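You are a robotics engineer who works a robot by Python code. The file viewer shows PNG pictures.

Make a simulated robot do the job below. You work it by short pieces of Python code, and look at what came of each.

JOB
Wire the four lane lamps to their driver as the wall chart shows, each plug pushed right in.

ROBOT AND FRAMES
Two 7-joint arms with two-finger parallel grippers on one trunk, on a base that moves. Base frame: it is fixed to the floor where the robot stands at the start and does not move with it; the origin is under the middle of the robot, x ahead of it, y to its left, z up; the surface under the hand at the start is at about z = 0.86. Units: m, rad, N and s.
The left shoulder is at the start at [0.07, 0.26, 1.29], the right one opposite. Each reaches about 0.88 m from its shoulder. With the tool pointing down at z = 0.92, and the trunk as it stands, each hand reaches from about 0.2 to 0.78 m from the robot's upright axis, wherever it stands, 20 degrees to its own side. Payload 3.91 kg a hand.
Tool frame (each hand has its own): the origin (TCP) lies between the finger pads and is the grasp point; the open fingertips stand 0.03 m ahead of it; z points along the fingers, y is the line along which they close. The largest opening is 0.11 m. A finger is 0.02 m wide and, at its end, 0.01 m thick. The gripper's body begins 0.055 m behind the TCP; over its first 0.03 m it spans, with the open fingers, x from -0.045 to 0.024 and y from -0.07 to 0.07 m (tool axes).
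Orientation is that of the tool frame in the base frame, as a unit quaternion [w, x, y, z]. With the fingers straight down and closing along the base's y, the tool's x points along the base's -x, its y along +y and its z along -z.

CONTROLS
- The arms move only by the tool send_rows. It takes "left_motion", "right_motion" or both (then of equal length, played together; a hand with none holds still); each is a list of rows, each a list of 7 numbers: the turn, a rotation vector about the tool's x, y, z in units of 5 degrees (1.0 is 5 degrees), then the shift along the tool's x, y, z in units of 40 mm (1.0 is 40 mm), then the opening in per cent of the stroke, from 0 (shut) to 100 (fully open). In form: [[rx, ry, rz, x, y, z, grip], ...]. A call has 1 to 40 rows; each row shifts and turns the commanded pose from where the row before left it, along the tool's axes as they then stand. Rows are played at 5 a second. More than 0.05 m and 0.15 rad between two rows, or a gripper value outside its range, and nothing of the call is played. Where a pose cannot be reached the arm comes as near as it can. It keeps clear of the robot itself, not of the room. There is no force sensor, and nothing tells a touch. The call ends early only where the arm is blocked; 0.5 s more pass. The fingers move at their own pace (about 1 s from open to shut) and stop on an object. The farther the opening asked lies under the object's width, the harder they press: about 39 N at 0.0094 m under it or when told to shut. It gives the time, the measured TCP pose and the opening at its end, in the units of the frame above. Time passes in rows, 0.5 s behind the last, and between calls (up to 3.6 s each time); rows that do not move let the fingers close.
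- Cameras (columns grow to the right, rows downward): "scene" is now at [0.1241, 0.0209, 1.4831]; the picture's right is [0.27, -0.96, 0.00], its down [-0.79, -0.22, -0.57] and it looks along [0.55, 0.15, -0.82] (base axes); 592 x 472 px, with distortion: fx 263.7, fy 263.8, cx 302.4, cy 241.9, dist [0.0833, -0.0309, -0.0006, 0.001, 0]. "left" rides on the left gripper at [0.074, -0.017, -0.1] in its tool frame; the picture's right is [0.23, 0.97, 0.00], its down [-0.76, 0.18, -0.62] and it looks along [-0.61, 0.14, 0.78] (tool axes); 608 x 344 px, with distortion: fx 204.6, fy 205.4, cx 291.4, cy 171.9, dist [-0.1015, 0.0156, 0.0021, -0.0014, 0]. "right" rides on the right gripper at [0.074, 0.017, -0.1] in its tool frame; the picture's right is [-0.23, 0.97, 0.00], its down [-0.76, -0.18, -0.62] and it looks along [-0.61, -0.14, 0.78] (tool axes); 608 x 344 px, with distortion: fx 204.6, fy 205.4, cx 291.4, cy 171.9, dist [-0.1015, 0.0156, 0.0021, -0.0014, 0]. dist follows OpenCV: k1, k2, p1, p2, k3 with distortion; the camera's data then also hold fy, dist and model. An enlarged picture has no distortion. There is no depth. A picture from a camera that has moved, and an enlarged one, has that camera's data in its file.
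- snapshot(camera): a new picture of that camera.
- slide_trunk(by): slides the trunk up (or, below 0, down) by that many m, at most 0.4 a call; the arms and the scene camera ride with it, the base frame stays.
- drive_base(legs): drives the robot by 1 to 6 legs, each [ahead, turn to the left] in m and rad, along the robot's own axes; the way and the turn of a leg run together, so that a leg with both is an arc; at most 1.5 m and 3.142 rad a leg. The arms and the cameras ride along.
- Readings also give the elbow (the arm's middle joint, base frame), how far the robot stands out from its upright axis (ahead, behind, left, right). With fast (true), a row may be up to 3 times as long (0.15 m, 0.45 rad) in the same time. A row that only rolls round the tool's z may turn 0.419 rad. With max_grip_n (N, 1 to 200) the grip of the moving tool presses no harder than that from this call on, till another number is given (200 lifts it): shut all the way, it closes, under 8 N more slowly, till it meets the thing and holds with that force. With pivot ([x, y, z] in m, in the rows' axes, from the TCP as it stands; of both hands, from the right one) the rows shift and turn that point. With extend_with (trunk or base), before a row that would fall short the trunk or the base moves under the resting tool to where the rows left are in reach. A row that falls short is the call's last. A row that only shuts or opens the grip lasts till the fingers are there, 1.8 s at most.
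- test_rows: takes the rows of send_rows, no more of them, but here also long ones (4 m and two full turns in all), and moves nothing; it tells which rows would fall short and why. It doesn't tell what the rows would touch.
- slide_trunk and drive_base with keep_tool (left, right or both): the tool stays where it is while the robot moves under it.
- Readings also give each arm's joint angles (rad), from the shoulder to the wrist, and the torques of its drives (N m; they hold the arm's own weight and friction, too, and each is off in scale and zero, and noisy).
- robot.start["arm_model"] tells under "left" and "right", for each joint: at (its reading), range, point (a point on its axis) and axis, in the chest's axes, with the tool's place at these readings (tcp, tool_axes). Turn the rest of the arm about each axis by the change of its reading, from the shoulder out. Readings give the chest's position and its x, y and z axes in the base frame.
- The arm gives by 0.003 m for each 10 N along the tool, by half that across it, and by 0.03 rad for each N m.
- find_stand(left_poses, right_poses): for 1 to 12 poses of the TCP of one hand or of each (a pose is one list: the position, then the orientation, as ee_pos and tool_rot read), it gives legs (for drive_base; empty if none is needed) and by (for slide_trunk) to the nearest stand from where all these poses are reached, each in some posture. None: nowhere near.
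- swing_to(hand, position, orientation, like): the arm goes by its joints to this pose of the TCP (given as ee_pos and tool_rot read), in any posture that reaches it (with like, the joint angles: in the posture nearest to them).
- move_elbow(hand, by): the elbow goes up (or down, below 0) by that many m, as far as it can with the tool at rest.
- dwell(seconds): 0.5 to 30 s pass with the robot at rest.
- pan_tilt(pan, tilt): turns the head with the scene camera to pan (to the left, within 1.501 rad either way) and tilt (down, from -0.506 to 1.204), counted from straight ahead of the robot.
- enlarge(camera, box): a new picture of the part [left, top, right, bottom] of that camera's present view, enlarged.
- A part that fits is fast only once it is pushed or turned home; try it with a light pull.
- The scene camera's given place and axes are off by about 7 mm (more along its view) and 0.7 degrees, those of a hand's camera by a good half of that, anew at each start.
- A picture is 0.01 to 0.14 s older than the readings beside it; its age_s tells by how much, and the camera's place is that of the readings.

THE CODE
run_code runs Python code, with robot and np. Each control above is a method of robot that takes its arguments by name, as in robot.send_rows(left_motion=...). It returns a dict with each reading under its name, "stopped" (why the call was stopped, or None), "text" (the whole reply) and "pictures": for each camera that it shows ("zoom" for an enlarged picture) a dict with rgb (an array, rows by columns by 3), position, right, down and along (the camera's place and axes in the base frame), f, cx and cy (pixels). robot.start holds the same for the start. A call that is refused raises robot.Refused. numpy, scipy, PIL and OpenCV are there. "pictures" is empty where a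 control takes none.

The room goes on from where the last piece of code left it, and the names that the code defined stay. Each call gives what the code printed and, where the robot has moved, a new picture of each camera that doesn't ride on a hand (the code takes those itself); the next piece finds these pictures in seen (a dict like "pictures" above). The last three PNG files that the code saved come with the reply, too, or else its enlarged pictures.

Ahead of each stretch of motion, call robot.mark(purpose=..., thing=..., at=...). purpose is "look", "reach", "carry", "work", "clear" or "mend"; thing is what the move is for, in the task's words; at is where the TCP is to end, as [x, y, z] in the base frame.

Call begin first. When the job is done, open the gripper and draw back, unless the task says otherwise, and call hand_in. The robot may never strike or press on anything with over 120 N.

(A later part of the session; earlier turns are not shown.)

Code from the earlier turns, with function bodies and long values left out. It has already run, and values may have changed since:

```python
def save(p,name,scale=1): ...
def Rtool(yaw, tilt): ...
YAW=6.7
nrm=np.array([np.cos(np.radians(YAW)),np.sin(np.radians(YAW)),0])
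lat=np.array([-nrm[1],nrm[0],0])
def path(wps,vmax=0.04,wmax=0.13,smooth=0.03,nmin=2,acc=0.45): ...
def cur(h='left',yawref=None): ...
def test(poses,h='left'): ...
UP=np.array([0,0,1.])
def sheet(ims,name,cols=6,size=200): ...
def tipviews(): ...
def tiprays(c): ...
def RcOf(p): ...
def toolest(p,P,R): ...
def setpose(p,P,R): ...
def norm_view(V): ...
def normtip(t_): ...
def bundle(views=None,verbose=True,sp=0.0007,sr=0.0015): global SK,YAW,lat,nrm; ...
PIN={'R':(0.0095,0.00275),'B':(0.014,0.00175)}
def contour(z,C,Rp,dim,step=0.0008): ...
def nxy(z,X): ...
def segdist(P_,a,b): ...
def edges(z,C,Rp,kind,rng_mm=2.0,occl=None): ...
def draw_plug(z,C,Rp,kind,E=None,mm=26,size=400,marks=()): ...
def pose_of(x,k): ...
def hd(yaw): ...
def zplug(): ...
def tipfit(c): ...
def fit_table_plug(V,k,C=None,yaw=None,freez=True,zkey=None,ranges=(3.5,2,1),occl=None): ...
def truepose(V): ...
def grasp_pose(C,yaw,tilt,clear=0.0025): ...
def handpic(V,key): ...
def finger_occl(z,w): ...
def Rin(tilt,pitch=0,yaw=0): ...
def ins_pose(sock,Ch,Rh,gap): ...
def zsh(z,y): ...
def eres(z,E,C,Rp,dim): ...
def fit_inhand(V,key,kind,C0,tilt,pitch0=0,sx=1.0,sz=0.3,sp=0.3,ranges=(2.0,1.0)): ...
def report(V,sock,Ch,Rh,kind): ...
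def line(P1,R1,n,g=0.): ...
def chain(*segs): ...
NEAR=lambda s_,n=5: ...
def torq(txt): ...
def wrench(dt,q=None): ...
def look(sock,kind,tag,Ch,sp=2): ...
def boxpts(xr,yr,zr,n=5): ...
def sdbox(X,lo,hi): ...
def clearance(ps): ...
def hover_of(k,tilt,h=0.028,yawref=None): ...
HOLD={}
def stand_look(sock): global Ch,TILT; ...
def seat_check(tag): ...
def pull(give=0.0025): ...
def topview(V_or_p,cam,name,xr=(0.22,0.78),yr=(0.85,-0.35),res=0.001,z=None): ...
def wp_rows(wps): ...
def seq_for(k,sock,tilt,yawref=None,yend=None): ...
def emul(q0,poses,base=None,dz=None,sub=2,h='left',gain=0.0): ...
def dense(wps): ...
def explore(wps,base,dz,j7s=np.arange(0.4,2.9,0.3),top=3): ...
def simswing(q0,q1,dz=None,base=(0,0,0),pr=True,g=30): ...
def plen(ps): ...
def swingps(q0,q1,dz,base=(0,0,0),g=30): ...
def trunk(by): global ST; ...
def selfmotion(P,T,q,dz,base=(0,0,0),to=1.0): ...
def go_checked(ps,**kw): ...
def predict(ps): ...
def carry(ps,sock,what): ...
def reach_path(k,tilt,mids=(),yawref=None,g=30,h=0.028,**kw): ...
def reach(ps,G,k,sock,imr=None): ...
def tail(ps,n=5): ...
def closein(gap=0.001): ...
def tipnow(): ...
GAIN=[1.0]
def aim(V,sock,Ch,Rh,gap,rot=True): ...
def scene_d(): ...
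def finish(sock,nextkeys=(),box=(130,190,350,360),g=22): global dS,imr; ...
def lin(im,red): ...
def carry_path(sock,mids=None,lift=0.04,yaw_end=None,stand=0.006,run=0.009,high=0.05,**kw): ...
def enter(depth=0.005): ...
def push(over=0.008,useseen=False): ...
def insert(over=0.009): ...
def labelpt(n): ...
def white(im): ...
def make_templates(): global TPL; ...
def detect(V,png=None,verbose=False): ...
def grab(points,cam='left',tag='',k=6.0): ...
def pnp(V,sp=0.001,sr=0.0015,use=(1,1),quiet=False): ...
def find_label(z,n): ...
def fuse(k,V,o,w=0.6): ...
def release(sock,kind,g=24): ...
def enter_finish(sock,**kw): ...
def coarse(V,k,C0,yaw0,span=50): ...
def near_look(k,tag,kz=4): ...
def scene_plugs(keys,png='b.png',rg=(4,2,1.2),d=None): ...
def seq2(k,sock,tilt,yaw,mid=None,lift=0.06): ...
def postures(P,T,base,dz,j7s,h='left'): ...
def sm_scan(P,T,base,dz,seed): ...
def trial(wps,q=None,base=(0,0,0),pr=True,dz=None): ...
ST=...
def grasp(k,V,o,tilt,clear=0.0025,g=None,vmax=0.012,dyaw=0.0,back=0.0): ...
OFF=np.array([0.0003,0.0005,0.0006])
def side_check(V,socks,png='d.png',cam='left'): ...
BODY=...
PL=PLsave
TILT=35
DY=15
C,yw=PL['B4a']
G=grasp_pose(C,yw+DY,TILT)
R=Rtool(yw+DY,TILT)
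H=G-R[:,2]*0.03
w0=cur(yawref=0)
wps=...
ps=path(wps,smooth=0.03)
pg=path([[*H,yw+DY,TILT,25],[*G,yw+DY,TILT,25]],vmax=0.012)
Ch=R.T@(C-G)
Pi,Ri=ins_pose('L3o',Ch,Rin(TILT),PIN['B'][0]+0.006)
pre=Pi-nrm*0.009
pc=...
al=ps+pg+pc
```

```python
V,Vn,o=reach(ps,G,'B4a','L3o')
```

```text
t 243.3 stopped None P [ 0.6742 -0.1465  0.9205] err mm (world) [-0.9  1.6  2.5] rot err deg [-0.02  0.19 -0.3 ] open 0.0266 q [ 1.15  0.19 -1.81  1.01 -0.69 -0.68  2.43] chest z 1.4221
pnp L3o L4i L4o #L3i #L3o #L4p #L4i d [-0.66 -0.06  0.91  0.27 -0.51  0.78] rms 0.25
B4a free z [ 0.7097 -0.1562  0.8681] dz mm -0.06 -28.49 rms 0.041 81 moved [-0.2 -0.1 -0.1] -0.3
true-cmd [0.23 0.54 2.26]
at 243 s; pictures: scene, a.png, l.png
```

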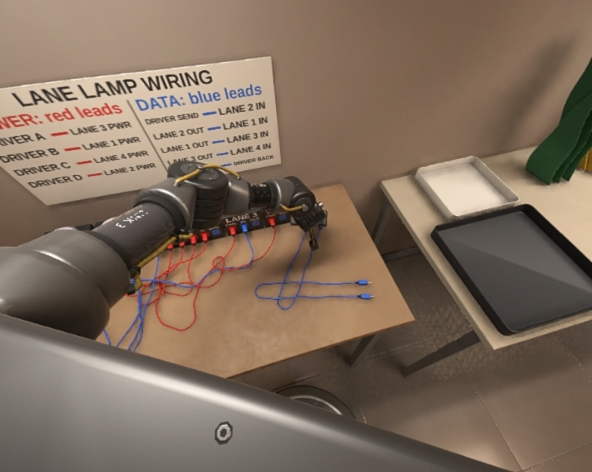

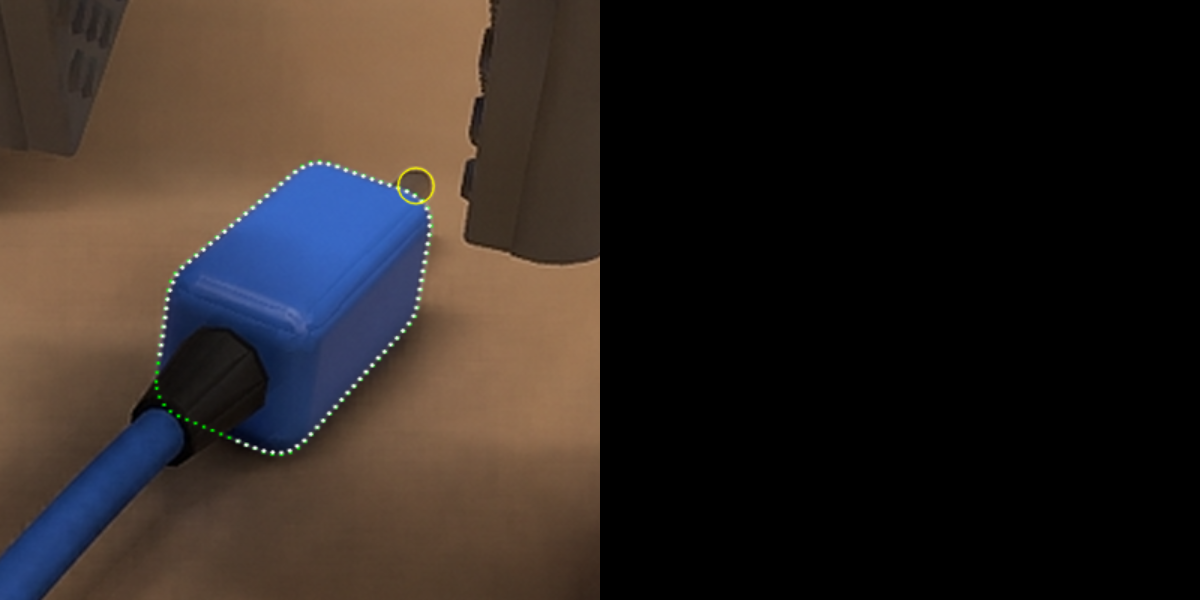

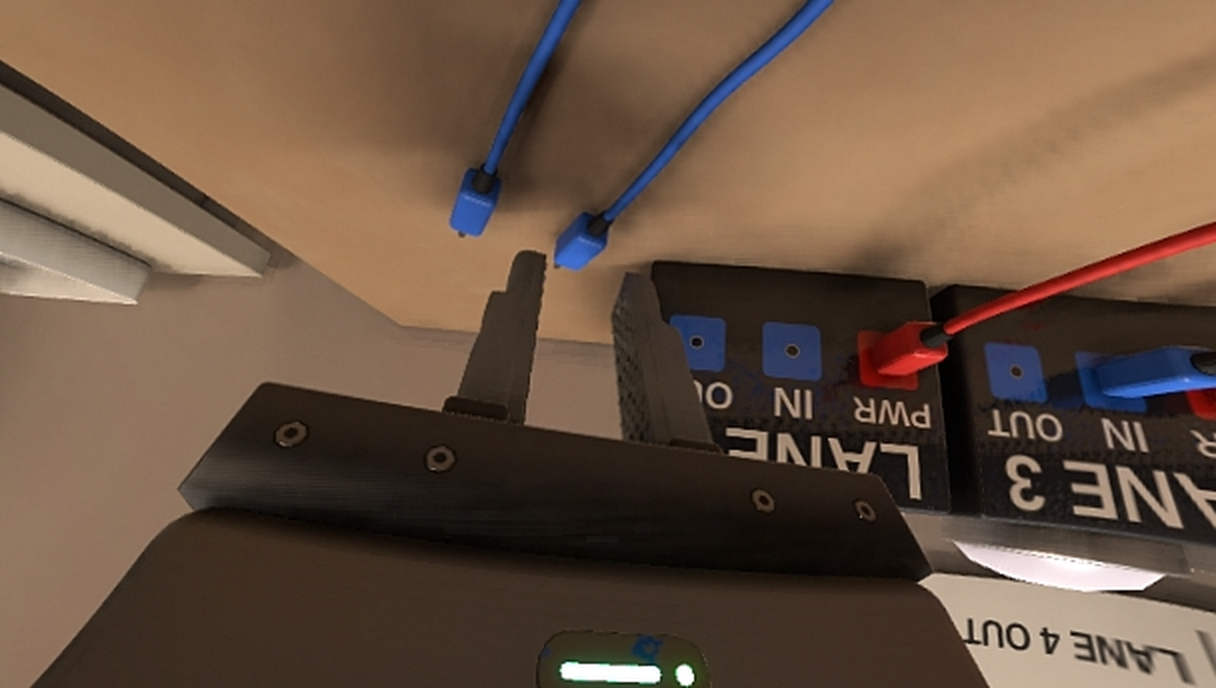

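```python
TILT=35
im=grasp('B4a',V,fuse('B4a',V,o,0.6),TILT,clear=0.003,dyaw=15); ok=0.0115<ST['left_opening']<0.0145
print(ok, ST['left_opening'])
sheet([im],'a.png',1,600);save(robot.snapshot(camera='left')['pictures']['left'],'l.png',2)
kind='B';Pi,Ri=ins_pose('L3o',HOLD['Ch'],Rin(HOLD['tilt']),PIN[kind][0]+0.006);Pi=Pi-OFF;pre=Pi-nrm*0.009;ti=HOLD['tilt'];w0=cur(yawref=0)
P0=np.array(w0[:3])
wps=[w0,[*(P0-hd(w0[3])*0.018+UP*0.035),w0[3],ti,0],[0.628,-0.095,0.965,-9,ti,0],[*(pre-nrm*0.02+UP*0.035-lat*0.012),YAW-7,ti,0],[*(pre-nrm*0.005+UP*0.008),YAW-1,ti,0],[*pre,YAW,ti,0]]
ps=path(wps,smooth=0.025);R_=ps[-1][1];ps+=[(pre+nrm*0.009*0.6,R_,0.),(Pi,R_,0.)]
tail(ps,12);print(len(ps),clearance(ps),test(ps));predict(ps)
```

```text
range seen-plane mm 0.12
t 245.1 stopped None P [ 0.692  -0.1518  0.8941] err mm (world) [0.5 0.7 2.5] rot err deg [ 0.2  -0.22 -0.13] open 0.0128 q [ 1.1   0.13 -1.84  0.8  -0.58 -0.58  2.33] chest z 1.4221
pnp L3o L4i L4o #L3o #L4p d [-0.39  0.12  0.91  0.19 -0.13  0.86] rms 0.24
C0 [ 1.6   0.04 31.64]
in hand shift fwd/left/up mm, pitch, yaw [ 1.98 -0.08  0.15 -0.1  -0.01] med 0.07 n 46 C [-0.11 -0.08 32.66]
True 0.0128
[(10, -180, -24, -14), (-3, -172, 0, -13), (-22, -147, 18, -11), (-39, -120, 35, -9), (-38, -85, 37, -7), (-33, -48, 36, -4), (-28, -14, 32, -1), (-15, -2, 11, 4), (-9, 0, 0, 6), (-4, 0, 0, 6)]
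11 clear mm: body 22 fingers 20 body-table 54 every row is in reach
emul err 0.0001 marg 0.15 j7 smin 0.074 elbow z 1.25 end [ 1.08  0.56 -1.7   1.45 -0.92 -0.95  2.81]
at 245 s; pictures: scene, a.png, l.png
```

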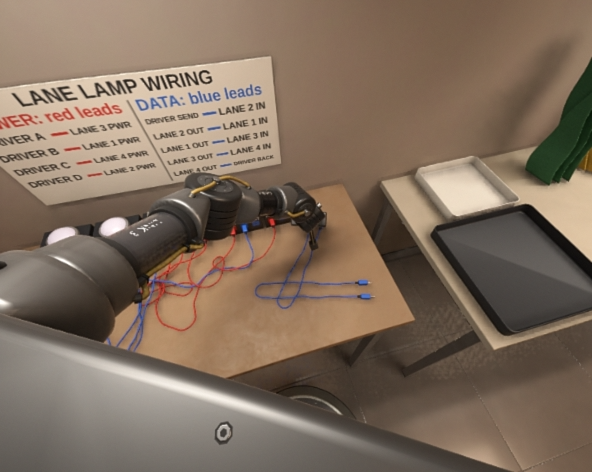

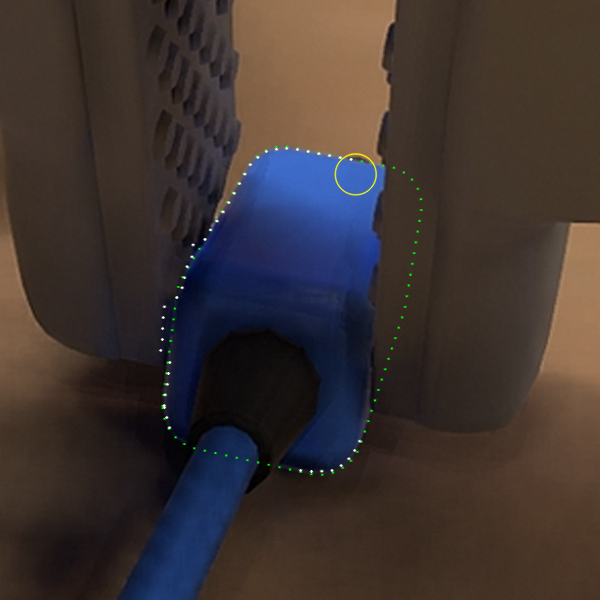

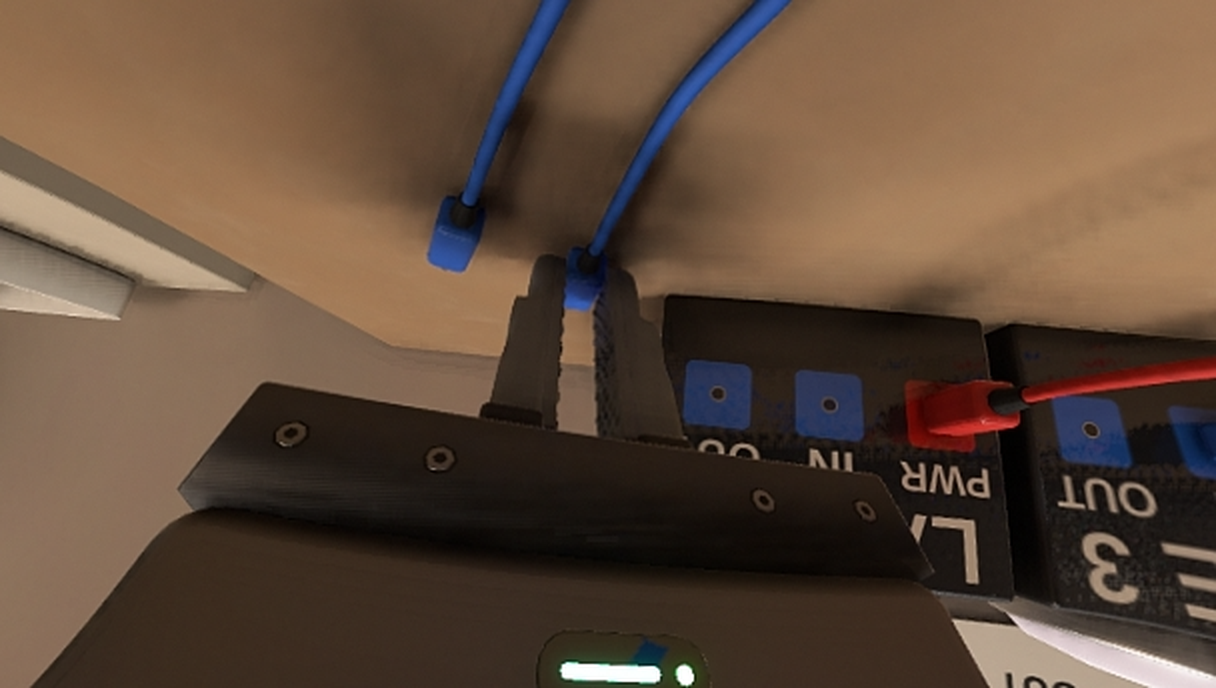

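```python
carry(ps,'L3o','blue'); print(tipnow()*1e3)
```

```text
t 247.8 stopped None P [0.6582 0.0276 0.929 ] err mm (world) [0.5 0.8 1.7] rot err deg [ 0.08  0.17 -0.2 ] open 0.0128 q [ 0.93  0.59 -1.44  1.45 -0.92 -1.05  2.62] chest z 1.4235
pnp back L4i L4o #B #C #D #back #L3p #L4p #L4i #L4o d [ 0.23  0.57 -0.16 -0.59  1.59  0.07] rms 0.35
in hand shift fwd/left/up mm, pitch, yaw [ 0.28 -0.02 -0.03  0.    0.02] med 0.044 n 32 C [-0.32 -0.1  32.84]
tip (in,left,up) mm [-4.68  0.79  1.57] front [-18.68   0.73   1.61] yaw,pitch,roll [ 0.26 -0.18 -0.11] true-cmd [1.48 1.13 2.34]
[-4.9605  0.807   1.5935]
at 248 s; pictures: scene, a.png, l.png
```

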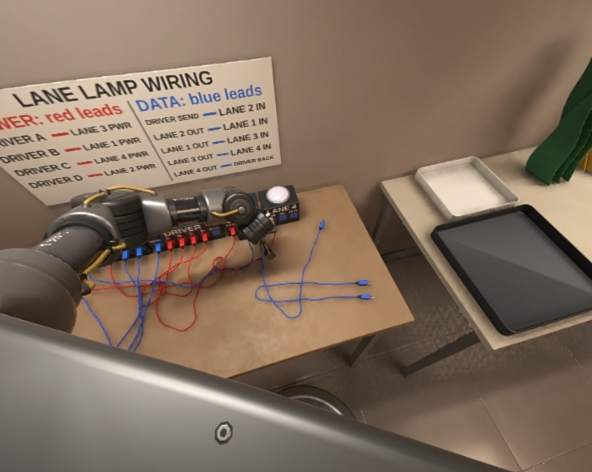

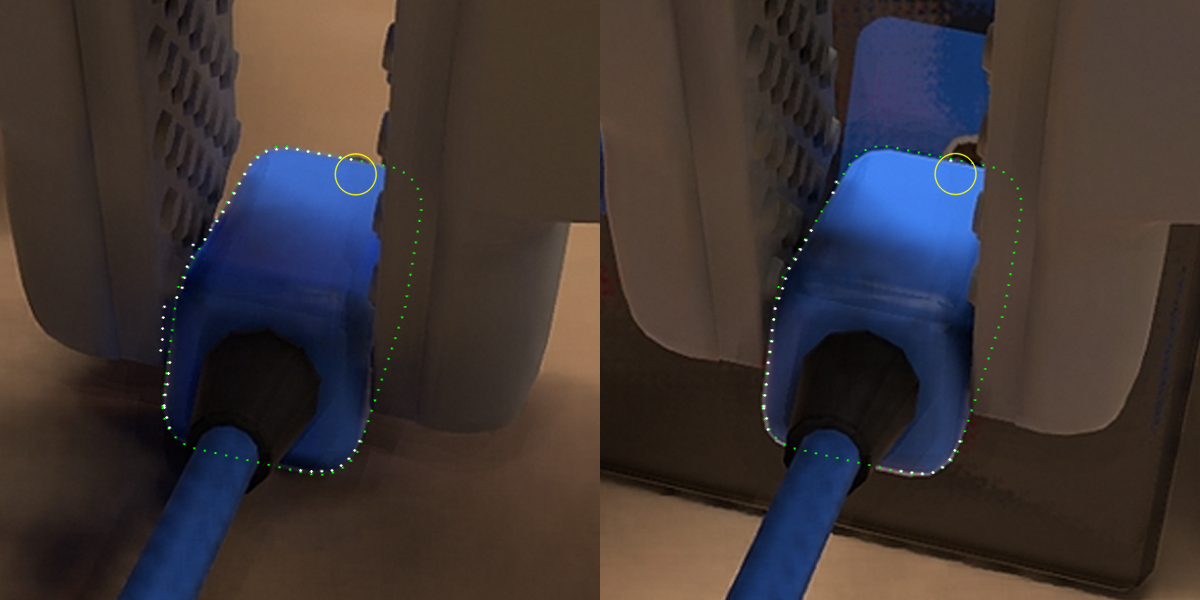

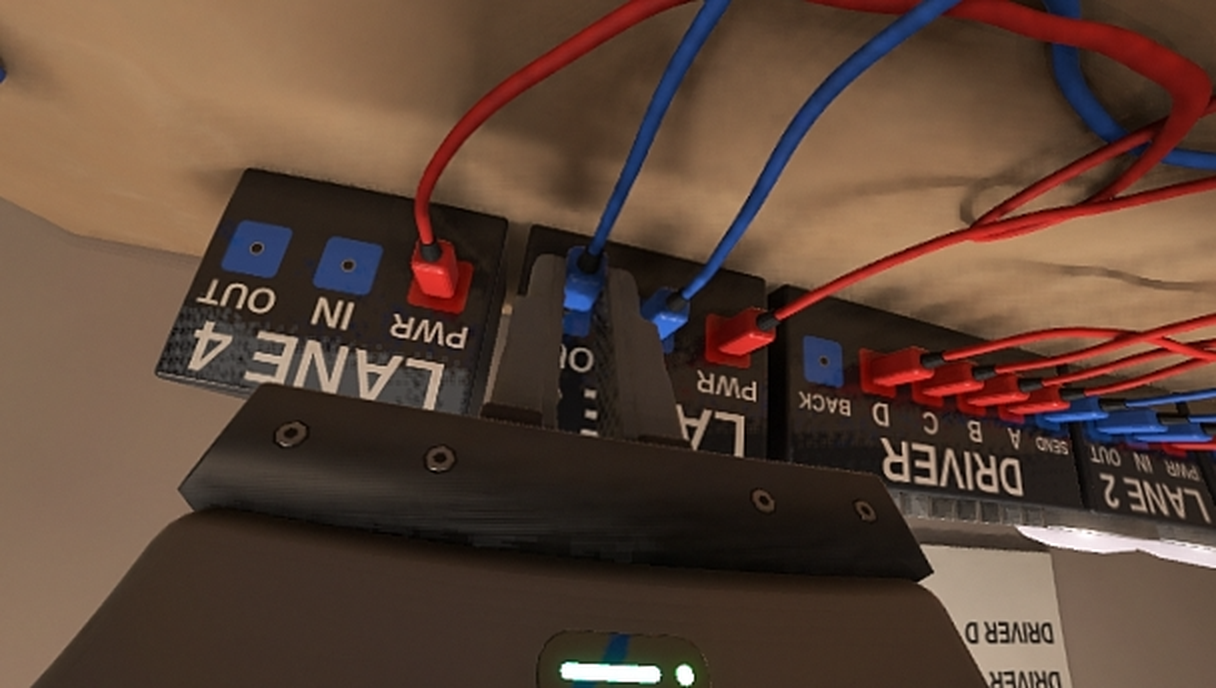

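```python
print(GAIN)
enter_finish('L3o',nextkeys=('B5a','B5b','B4b'),box=(160,190,400,350),g=22)
```

```text
[0.9]
t 249.0 stopped None P [0.6675 0.0284 0.9277] err mm (world) [-0.1  1.2  1.9] rot err deg [ 0.19  0.29 -0.29] open 0.0128 q [ 0.94  0.59 -1.45  1.42 -0.88 -1.02  2.58] chest z 1.4245
force [ 3.6 -0.  -3.3]
pnp back L4i L4o #B #C #D #back #L3p #L4p #L4i #L4o d [-0.4   0.14  0.5  -0.49  1.26  0.49] rms 0.33
in hand shift fwd/left/up mm, pitch, yaw [ 0.2   0.01 -0.01  0.08  0.  ] med 0.06 n 31 C [-0.26 -0.07 32.78]
tip (in,left,up) mm [3.72 0.1  0.11] front [-10.28   0.08   0.13] yaw,pitch,roll [ 0.08 -0.07 -0.16] true-cmd [0.04 1.2  2.34]
[3.5279 0.0928 0.0787]
t 250.6 stopped None P [0.678  0.0302 0.9277] err mm (world) [-9.   1.2  2. ] rot err deg [ 0.2   0.62 -0.12] open 0.0128 q [ 0.96  0.58 -1.46  1.37 -0.85 -0.98  2.53] chest z 1.4243
force [17.6 -0.6 -3.6]
pnp back L4i L4o #B #C #D #back #L3p #L4p #L4i #L4o d [-0.94 -0.15  0.23 -0.46  0.71  0.64] rms 0.31
in hand shift fwd/left/up mm, pitch, yaw [ 0.09  0.03 -0.01  0.1  -0.  ] med 0.066 n 28 C [-0.18 -0.05 32.72]
tip (in,left,up) mm [14.66  0.01  0.02] front [0.66 0.04 0.11] yaw,pitch,roll [-0.14 -0.38 -0.03] true-cmd [-8.2   1.3   2.65]
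depth (ray-corrected) 1.06 give -8.2
t 251.7 stopped None P [0.6777 0.0301 0.9272] err mm (world) [1.9 2.2 1.5] rot err deg [ 0.16 -0.1  -0.36] open 0.0128 q [ 0.95  0.59 -1.45  1.39 -0.84 -1.01  2.54] chest z 1.4235
force [-0.2 -1.6 -4.4]
pnp back L4i L4o #B #C #D #back #L3p #L4p #L4i #L4o d [-0.85  0.08  0.25 -0.6   1.34 -0.24] rms 0.36
in hand shift fwd/left/up mm, pitch, yaw [ 0.24 -0.02 -0.01  0.04  0.01] med 0.056 n 29 C [-0.3 -0.1 32.8]
tip (in,left,up) mm [14.8   0.01  0.08] front [ 0.8  -0.02 -0.  ] yaw,pitch,roll [ 0.14  0.35 -0.15] true-cmd [2.63 1.18 2.1 ]
after pull 0.14 mm
t 253.1 stopped None P [0.6642 0.0283 0.9615] err mm (world) [0.3 1.6 0.8] rot err deg [-0.   -0.24 -0.38] open 0.0238 q [ 0.94  0.6  -1.34  1.51 -1.08 -1.08  2.68] chest z 1.4225
pnp back L4i L4o #B #C #D #back #L3p #L4p #L4i #L4o d [ 0.11  0.76  0.05 -0.48  0.7   0.23] rms 0.29
pnp back L4i L4o #L2i #L2o #send #A #B #C #D #back #L4i #L4o d [ 0.63  0.14 -1.18 -1.   -0.95  2.36] rms 0.29
B5a [ 0.4432 -0.2718  0.8681] -99.4 rms 0.08 97 moved [ 0.   0.1 -0. ]
B5b [ 0.3979 -0.2652  0.8681] -101.2 rms 0.07 96 moved [-0.1  0.1 -0. ]
B4b [ 0.6882 -0.1969  0.8681] -28.2 rms 0.09 88 moved [-0.  0. -0.]
at 253 s; pictures: scene, b.png, a.png, c.png
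```

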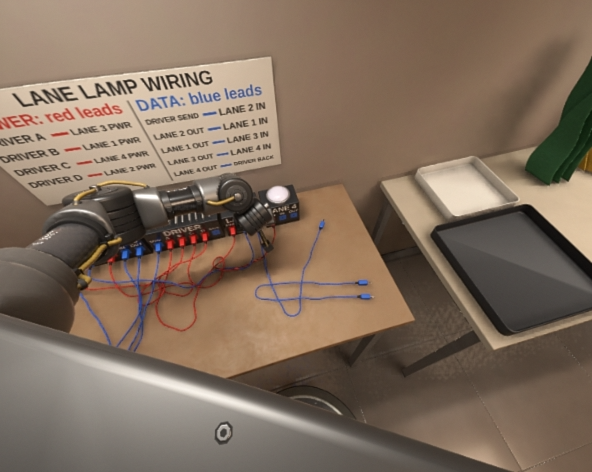

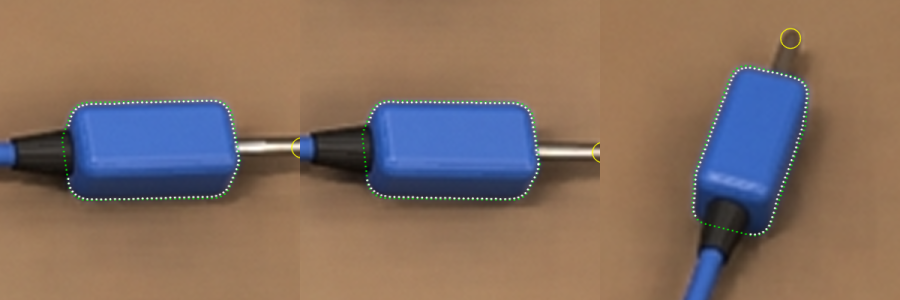

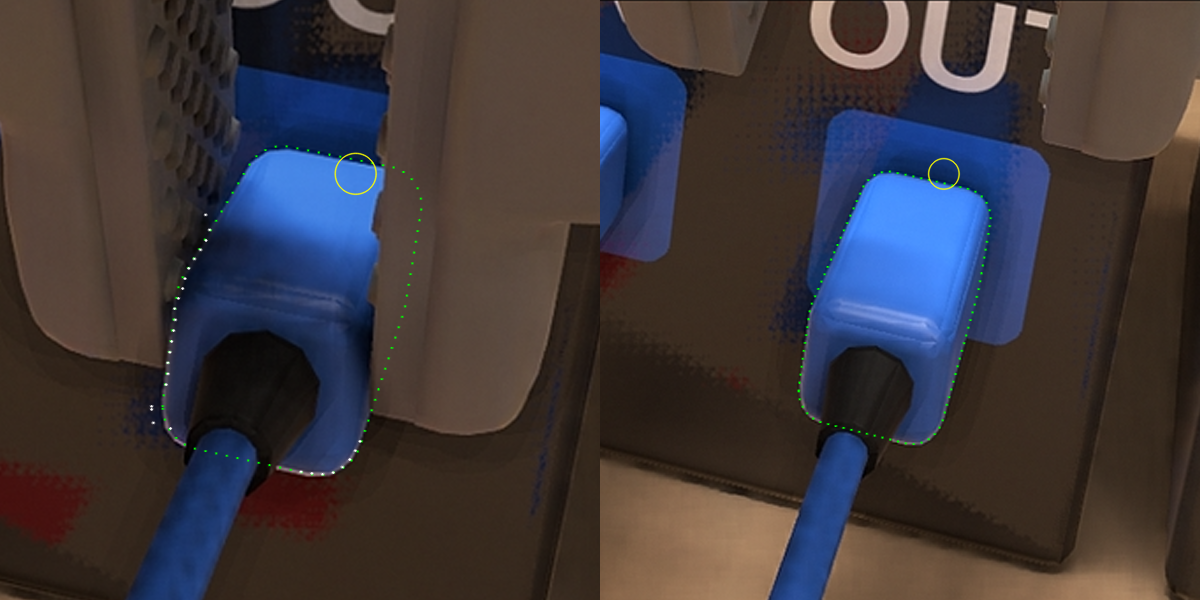

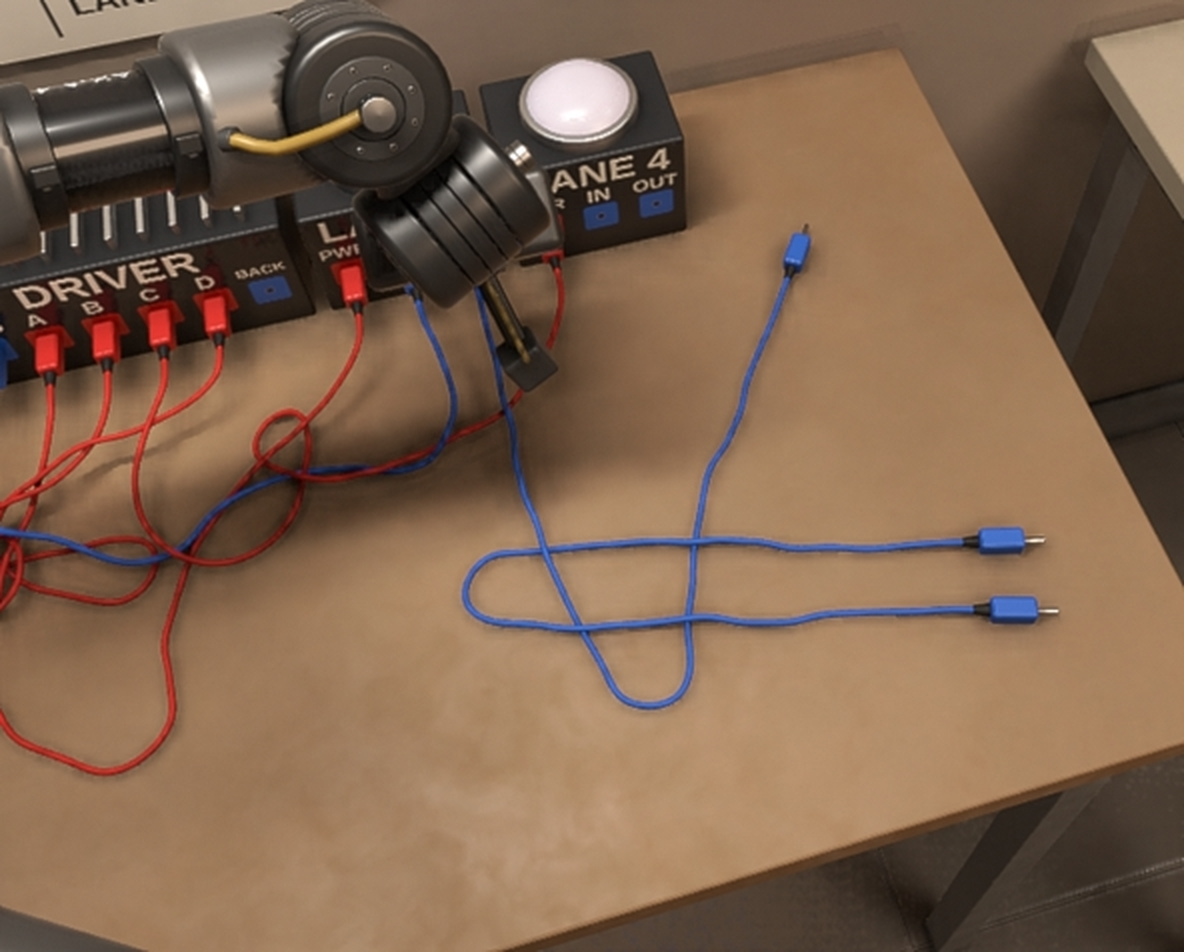

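```python
TILT=25
ps,G=reach_path('B4b',TILT,mids=[[0.645,-0.02,0.98,0.3],[0.645,-0.13,0.97,0.75]],yawref=-28,h=0.03,g=28); tail(ps,8); tx=test(ps); print(len(ps),clearance(ps),tx); predict(ps)
yw=PL['B4b'][1];print(clearance([(G,Rtool(yw,TILT),28)]))
pg=ps+[(G,Rtool(yw,TILT),28.)];print(test(pg));predict(pg)
```

```text
[(17, 203, 42, 4), (8, 186, 50, 0), (-2, 162, 57, -5), (-7, 127, 55, -10), (-11, 91, 51, -15), (-13, 55, 46, -20), (-9, 23, 30, -24), (-4, 4, 11, -27)]
9 clear mm: body 38 fingers 26 body-table 95 every row is in reach
emul err 0.0001 marg 0.22 j5 smin 0.075 elbow z 1.24 end [ 1.07  0.13 -1.47  0.8  -0.79 -0.56  1.9 ]
clear mm: body 25 fingers 47 body-table 68
every row is in reach
emul err 0.0001 marg 0.22 j5 smin 0.047 elbow z 1.24 end [ 1.05  0.03 -1.5   0.54 -0.69 -0.43  1.78]
at 253 s; pictures: scene
```

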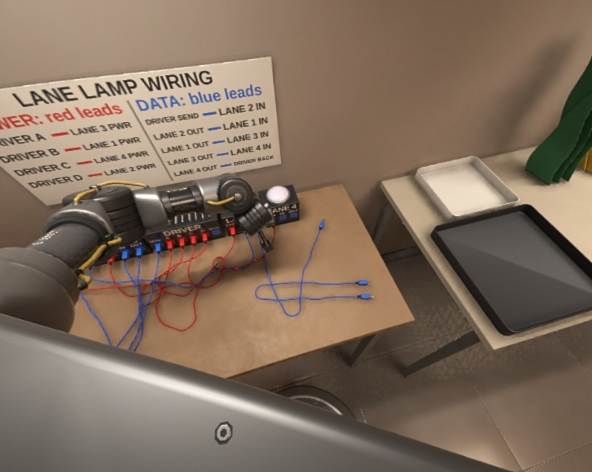

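```python
TILT=28
ps,G=reach_path('B4b',TILT,mids=[[0.645,-0.02,0.98,0.3],[0.645,-0.13,0.97,0.75]],yawref=-28,h=0.03,g=28); tx=test(ps); print(len(ps),clearance(ps),tx)
pg=ps+[(G,Rtool(yw,TILT),28.)];print(clearance(pg),test(pg));predict(pg)
assert tx.startswith('every')
V,Vn,o=reach(ps,G,'B4b','L4i')
```

```text
9 clear mm: body 40 fingers 26 body-table 88 every row is in reach
clear mm: body 25 fingers 26 body-table 61 every row is in reach
emul err 0.0001 marg 0.26 j5 smin 0.062 elbow z 1.23 end [ 1.04  0.07 -1.54  0.66 -0.63 -0.48  1.83]
t 255.5 stopped None P [ 0.6612 -0.1847  0.9229] err mm (world) [-1.1 -1.7  2.1] rot err deg [-0.2  -0.01 -0.34] open 0.0309 q [ 1.06  0.17 -1.5   0.9  -0.74 -0.61  1.94] chest z 1.4206
pnp L4i L4o #L4p #L4i #L4o d [-0.23  0.46  0.9   0.04 -0.28  0.19] rms 0.41
B4b free z [ 0.6884 -0.1972  0.8677] dz mm -0.49 -28.38 rms 0.063 84 moved [ 0.2 -0.4 -0.5] -0.2
true-cmd [-0.03 -1.45  2.7 ]
at 255 s; pictures: scene, a.png, l.png
```

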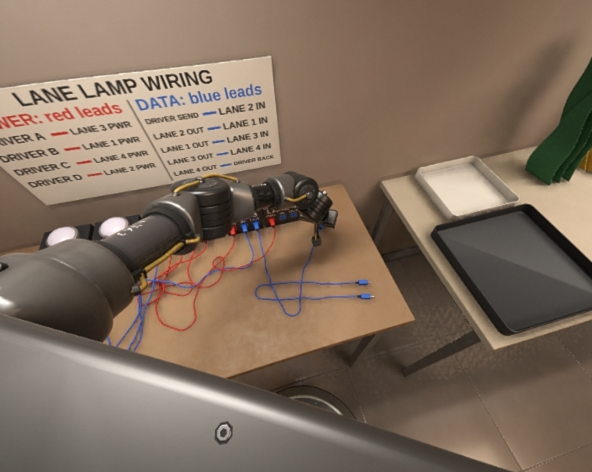

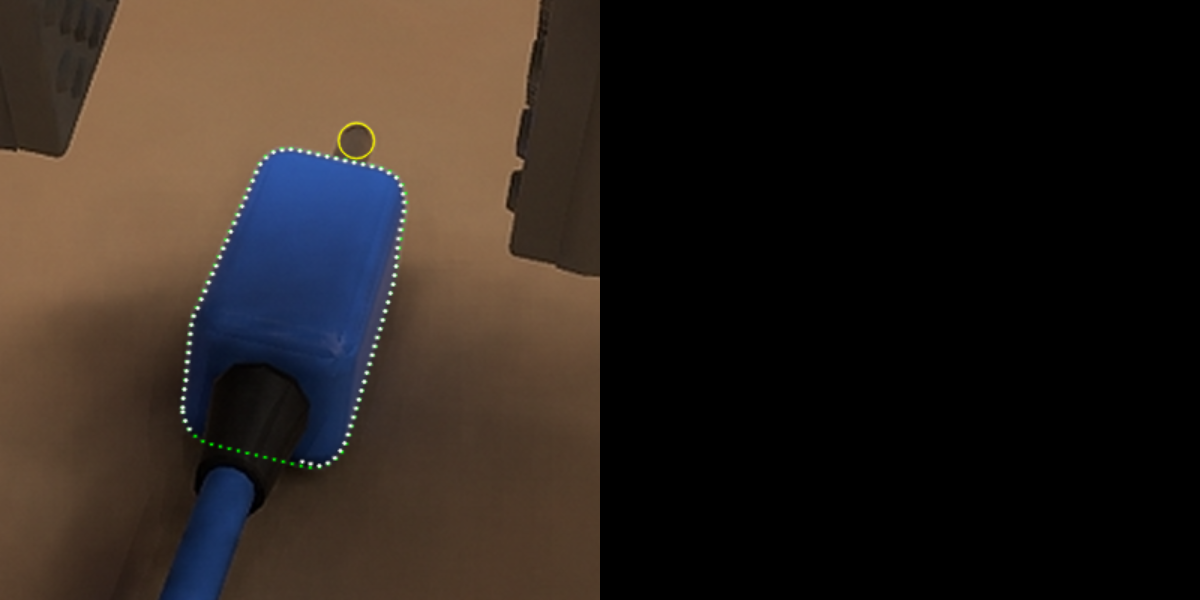

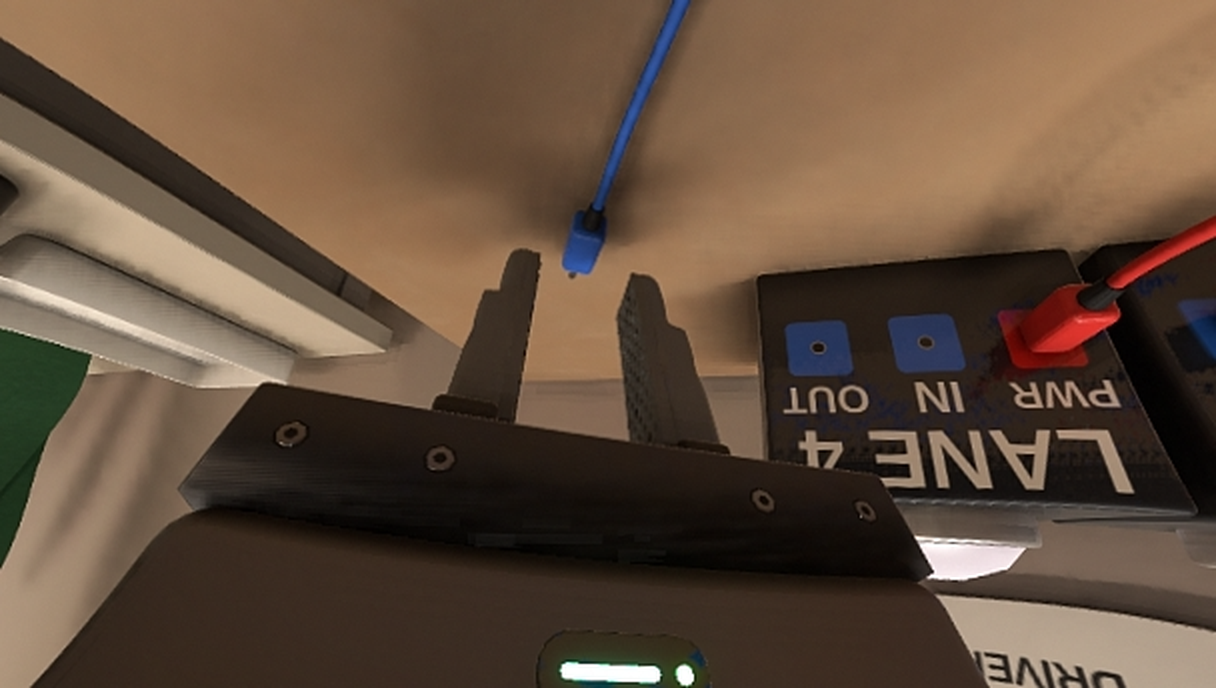

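```python
TILT=28
im=grasp('B4b',V,fuse('B4b',V,o,0.6),TILT,clear=0.0028); ok=0.0115<ST['left_opening']<0.0145
print(ok, ST['left_opening'])
kind='B';Pi,Ri=ins_pose('L4i',HOLD['Ch'],Rin(HOLD['tilt']),PIN[kind][0]+0.006);Pi=Pi-OFF;pre=Pi-nrm*0.009;ti=HOLD['tilt'];w0=cur(yawref=0)
P0=np.array(w0[:3])
wps=[w0,[*(P0-hd(w0[3])*0.01+UP*0.035),w0[3]+2,ti,0],[*(pre-nrm*0.012+UP*0.02-lat*0.035),YAW-8,ti,0],[*(pre-nrm*0.005+UP*0.004-lat*0.003),YAW-1,ti,0],[*pre,YAW,ti,0]]
ps=path(wps,smooth=0.025,vmax=0.03);R_=ps[-1][1];ps+=[(pre+nrm*0.009*0.6,R_,0.),(Pi,R_,0.)]
tail(ps,12);tx=test(ps);print(len(ps),clearance(ps),tx);predict(ps)
assert ok and tx.startswith('every'); carry(ps,'L4i','blue'); print(tipnow()*1e3)
```

```text
range seen-plane mm 0.81
t 257.6 stopped None P [ 0.6754 -0.1872  0.8942] err mm (world) [0.8 1.1 2.5] rot err deg [ 0.02  0.15 -0.01] open 0.0127 q [ 1.03  0.09 -1.53  0.68 -0.64 -0.49  1.81] chest z 1.4206
pnp L4i L4o #L4i d [-0.94  0.5   0.53 -0.03 -0.35  0.24] rms 0.23
C0 [-1.21 -2.04 30.71]
in hand shift fwd/left/up mm, pitch, yaw [ 0.23 -0.11 -0.05 -0.03 -0.04] med 0.105 n 46 C [-1.39 -0.11 30.86]
True 0.0127
[(-10, -119, -26, -28), (-15, -114, -6, -26), (-18, -95, 5, -21), (-19, -72, 10, -14), (-20, -49, 16, -7), (-19, -25, 15, 0), (-13, -7, 5, 4), (-9, 0, 0, 6), (-4, 0, 0, 6)]
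10 clear mm: body 25 fingers 27 body-table 68 every row is in reach
emul err 0.0001 marg 0.41 j5 smin 0.072 elbow z 1.21 end [ 0.95  0.33 -1.26  1.1  -1.01 -0.98  2.49]
t 260.0 stopped None P [ 0.6722 -0.0663  0.9297] err mm (world) [1.8 1.1 2.5] rot err deg [ 0.21  0.08 -0.25] open 0.0127 q [ 0.96  0.33 -1.27  1.11 -1.01 -0.97  2.49] chest z 1.4221
pnp back L4o #D #back #L3p #L3i #L3o #L4o d [ 0.72 -0.06 -0.02 -0.08  0.8   0.55] rms 0.25
in hand shift fwd/left/up mm, pitch, yaw [-0.2   0.06 -0.01 -0.01 -0.03] med 0.065 n 36 C [-1.21 -0.05 30.78]
tip (in,left,up) mm [-5.6   0.81  1.24] front [-19.6    0.78   1.25] yaw,pitch,roll [ 0.12 -0.05 -0.24] true-cmd [0.97 1.23 1.88]
[-5.3931  0.7652  1.2567]
at 260 s; pictures: scene, a.png, l.png
```

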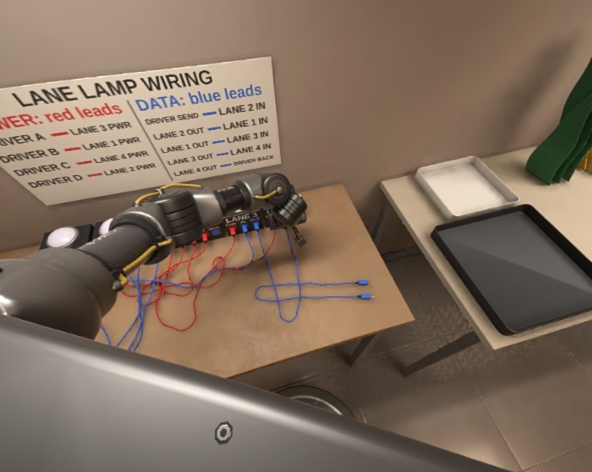

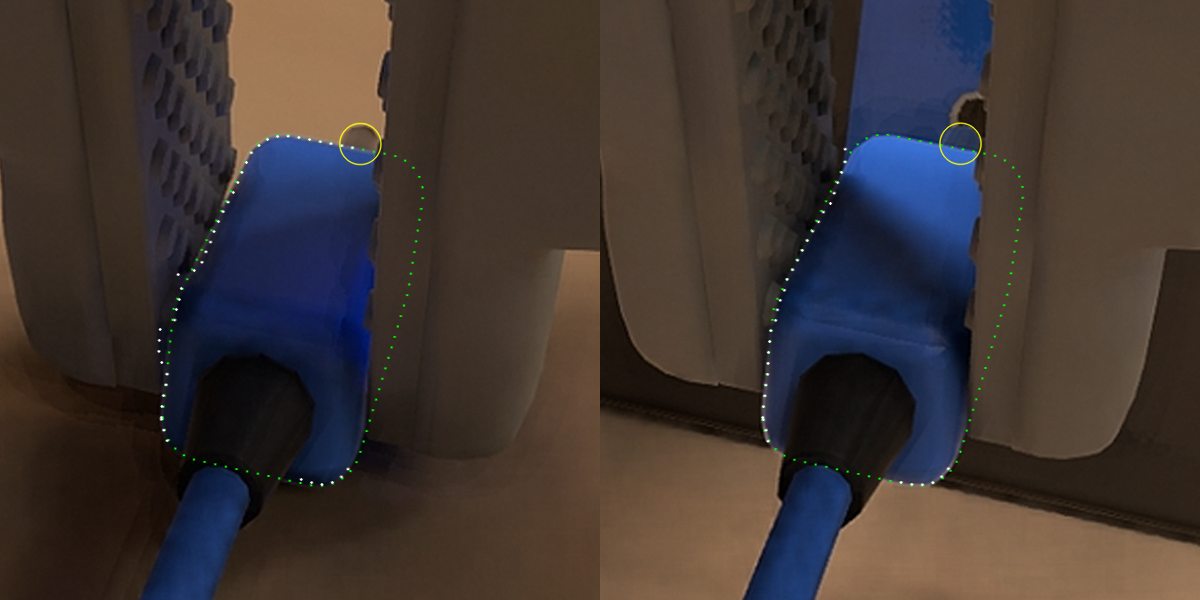

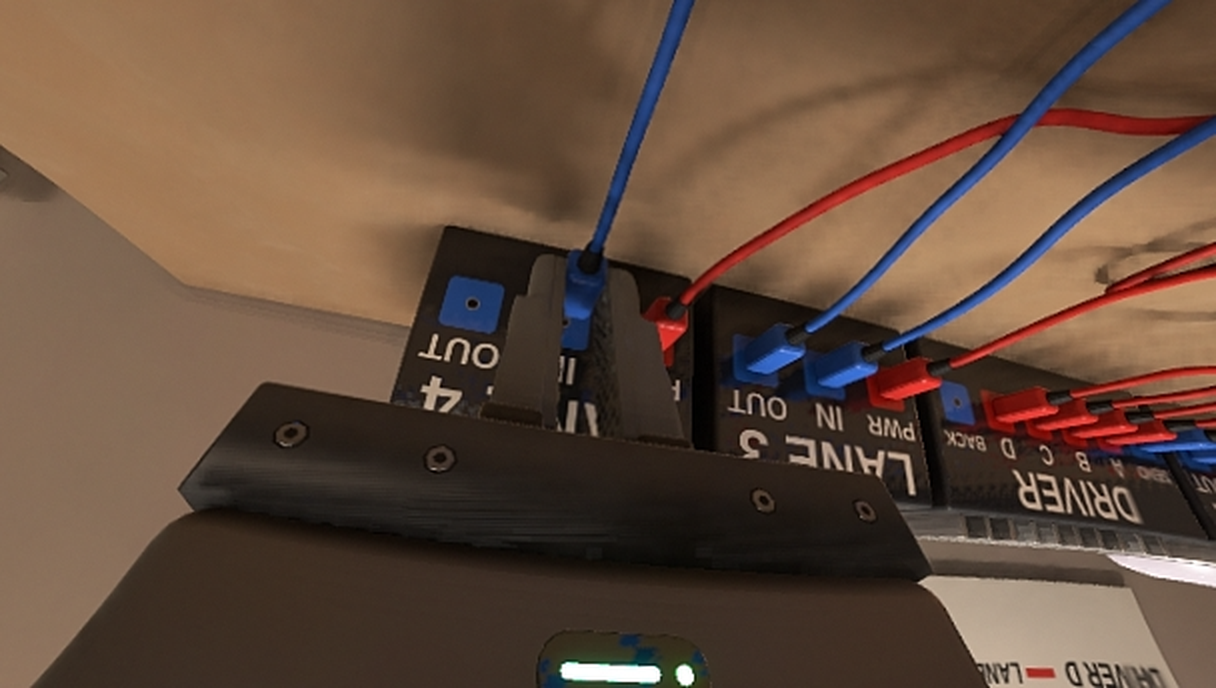

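```python
enter_finish('L4i',nextkeys=('B5a','B5b'),box=(160,190,400,350),g=22)
```

```text
t 261.2 stopped None P [ 0.6806 -0.0649  0.9266] err mm (world) [-0.2  2.1  0.5] rot err deg [ 0.31  0.24 -0.28] open 0.0127 q [ 0.97  0.32 -1.27  1.06 -0.98 -0.94  2.45] chest z 1.422
force [ 1.9 -0.7  2.9]
pnp back L4o #D #back #L3p #L3i #L3o #L4o d [-0.87  0.74 -0.13 -0.56  1.12  0.91] rms 0.3
in hand shift fwd/left/up mm, pitch, yaw [-0.2   0.06 -0.    0.04 -0.05] med 0.073 n 38 C [-1.21 -0.06 30.77]
tip (in,left,up) mm [ 4.11  0.18 -0.2 ] front [-9.89  0.16 -0.16] yaw,pitch,roll [ 0.05 -0.16 -0.18] true-cmd [0.38 1.3  1.69]
[ 4.3132  0.1449 -0.2155]
t 262.7 stopped None P [ 0.6925 -0.0648  0.9282] err mm (world) [-6.9  0.5  2. ] rot err deg [-0.01  1.03  0.08] open 0.0127 q [ 0.99  0.31 -1.27  0.98 -0.96 -0.89  2.39] chest z 1.4217
force [13.1 -0.3  6.9]
pnp back L4o #D #back #L3p #L3i #L3o #L4o d [-0.01  0.12  0.19  0.01  0.43 -0.38] rms 0.23
in hand shift fwd/left/up mm, pitch, yaw [-0.22  0.05 -0.01  0.03 -0.01] med 0.072 n 34 C [-1.19 -0.06 30.77]
tip (in,left,up) mm [14.88  0.   -0.39] front [ 0.88  0.03 -0.17] yaw,pitch,roll [-0.11 -0.89  0.33] true-cmd [-7.13  1.15  1.96]
depth (ray-corrected) 0.45 give -7.1
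t 263.6 stopped None P [ 0.6909 -0.0639  0.9273] err mm (world) [1.6 2.4 1.1] rot err deg [-0.02 -0.02 -0.17] open 0.0127 q [ 0.98  0.32 -1.28  1.02 -0.95 -0.92  2.41] chest z 1.4228
force [-1.4  0.5  1.4]
pnp back L4o #D #back #L3p #L3i #L3o #L4o d [-0.77 -0.44  0.47  0.29  0.08 -0.99] rms 0.29
in hand shift fwd/left/up mm, pitch, yaw [-0.17  0.05  0.    0.28  0.01] med 0.053 n 32 C [-1.24 -0.06 30.78]
tip (in,left,up) mm [14.98  0.02 -0.14] front [ 0.98  0.02 -0.24] yaw,pitch,roll [0.02 0.43 0.13] true-cmd [2.55 1.17 1.27]
after pull 0.1 mm
t 265.1 stopped None P [ 0.6776 -0.0674  0.9638] err mm (world) [0.2 0.1 2.6] rot err deg [-0.24 -0.02 -0.05] open 0.0237 q [ 0.99  0.34 -1.2   1.15 -1.15 -0.99  2.56] chest z 1.4234
pnp back L4o #D #back #L3p #L3i #L3o #L4i #L4o d [ 0.3  -0.27  0.27  0.15  0.3  -0.48] rms 0.22
pnp back #D #back #L3p #L3i #L3o d [ 0.12  0.23 -0.9  -0.47 -0.38  0.77] rms 0.31
B5a [ 0.4439 -0.272   0.8681] -99.0 rms 0.06 97 moved [ 0.7 -0.2 -0. ]
B5b [ 0.3987 -0.2656  0.8681] -101.4 rms 0.07 97 moved [ 0.7 -0.4  0. ]
at 265 s; pictures: scene, b.png, a.png, c.png
```

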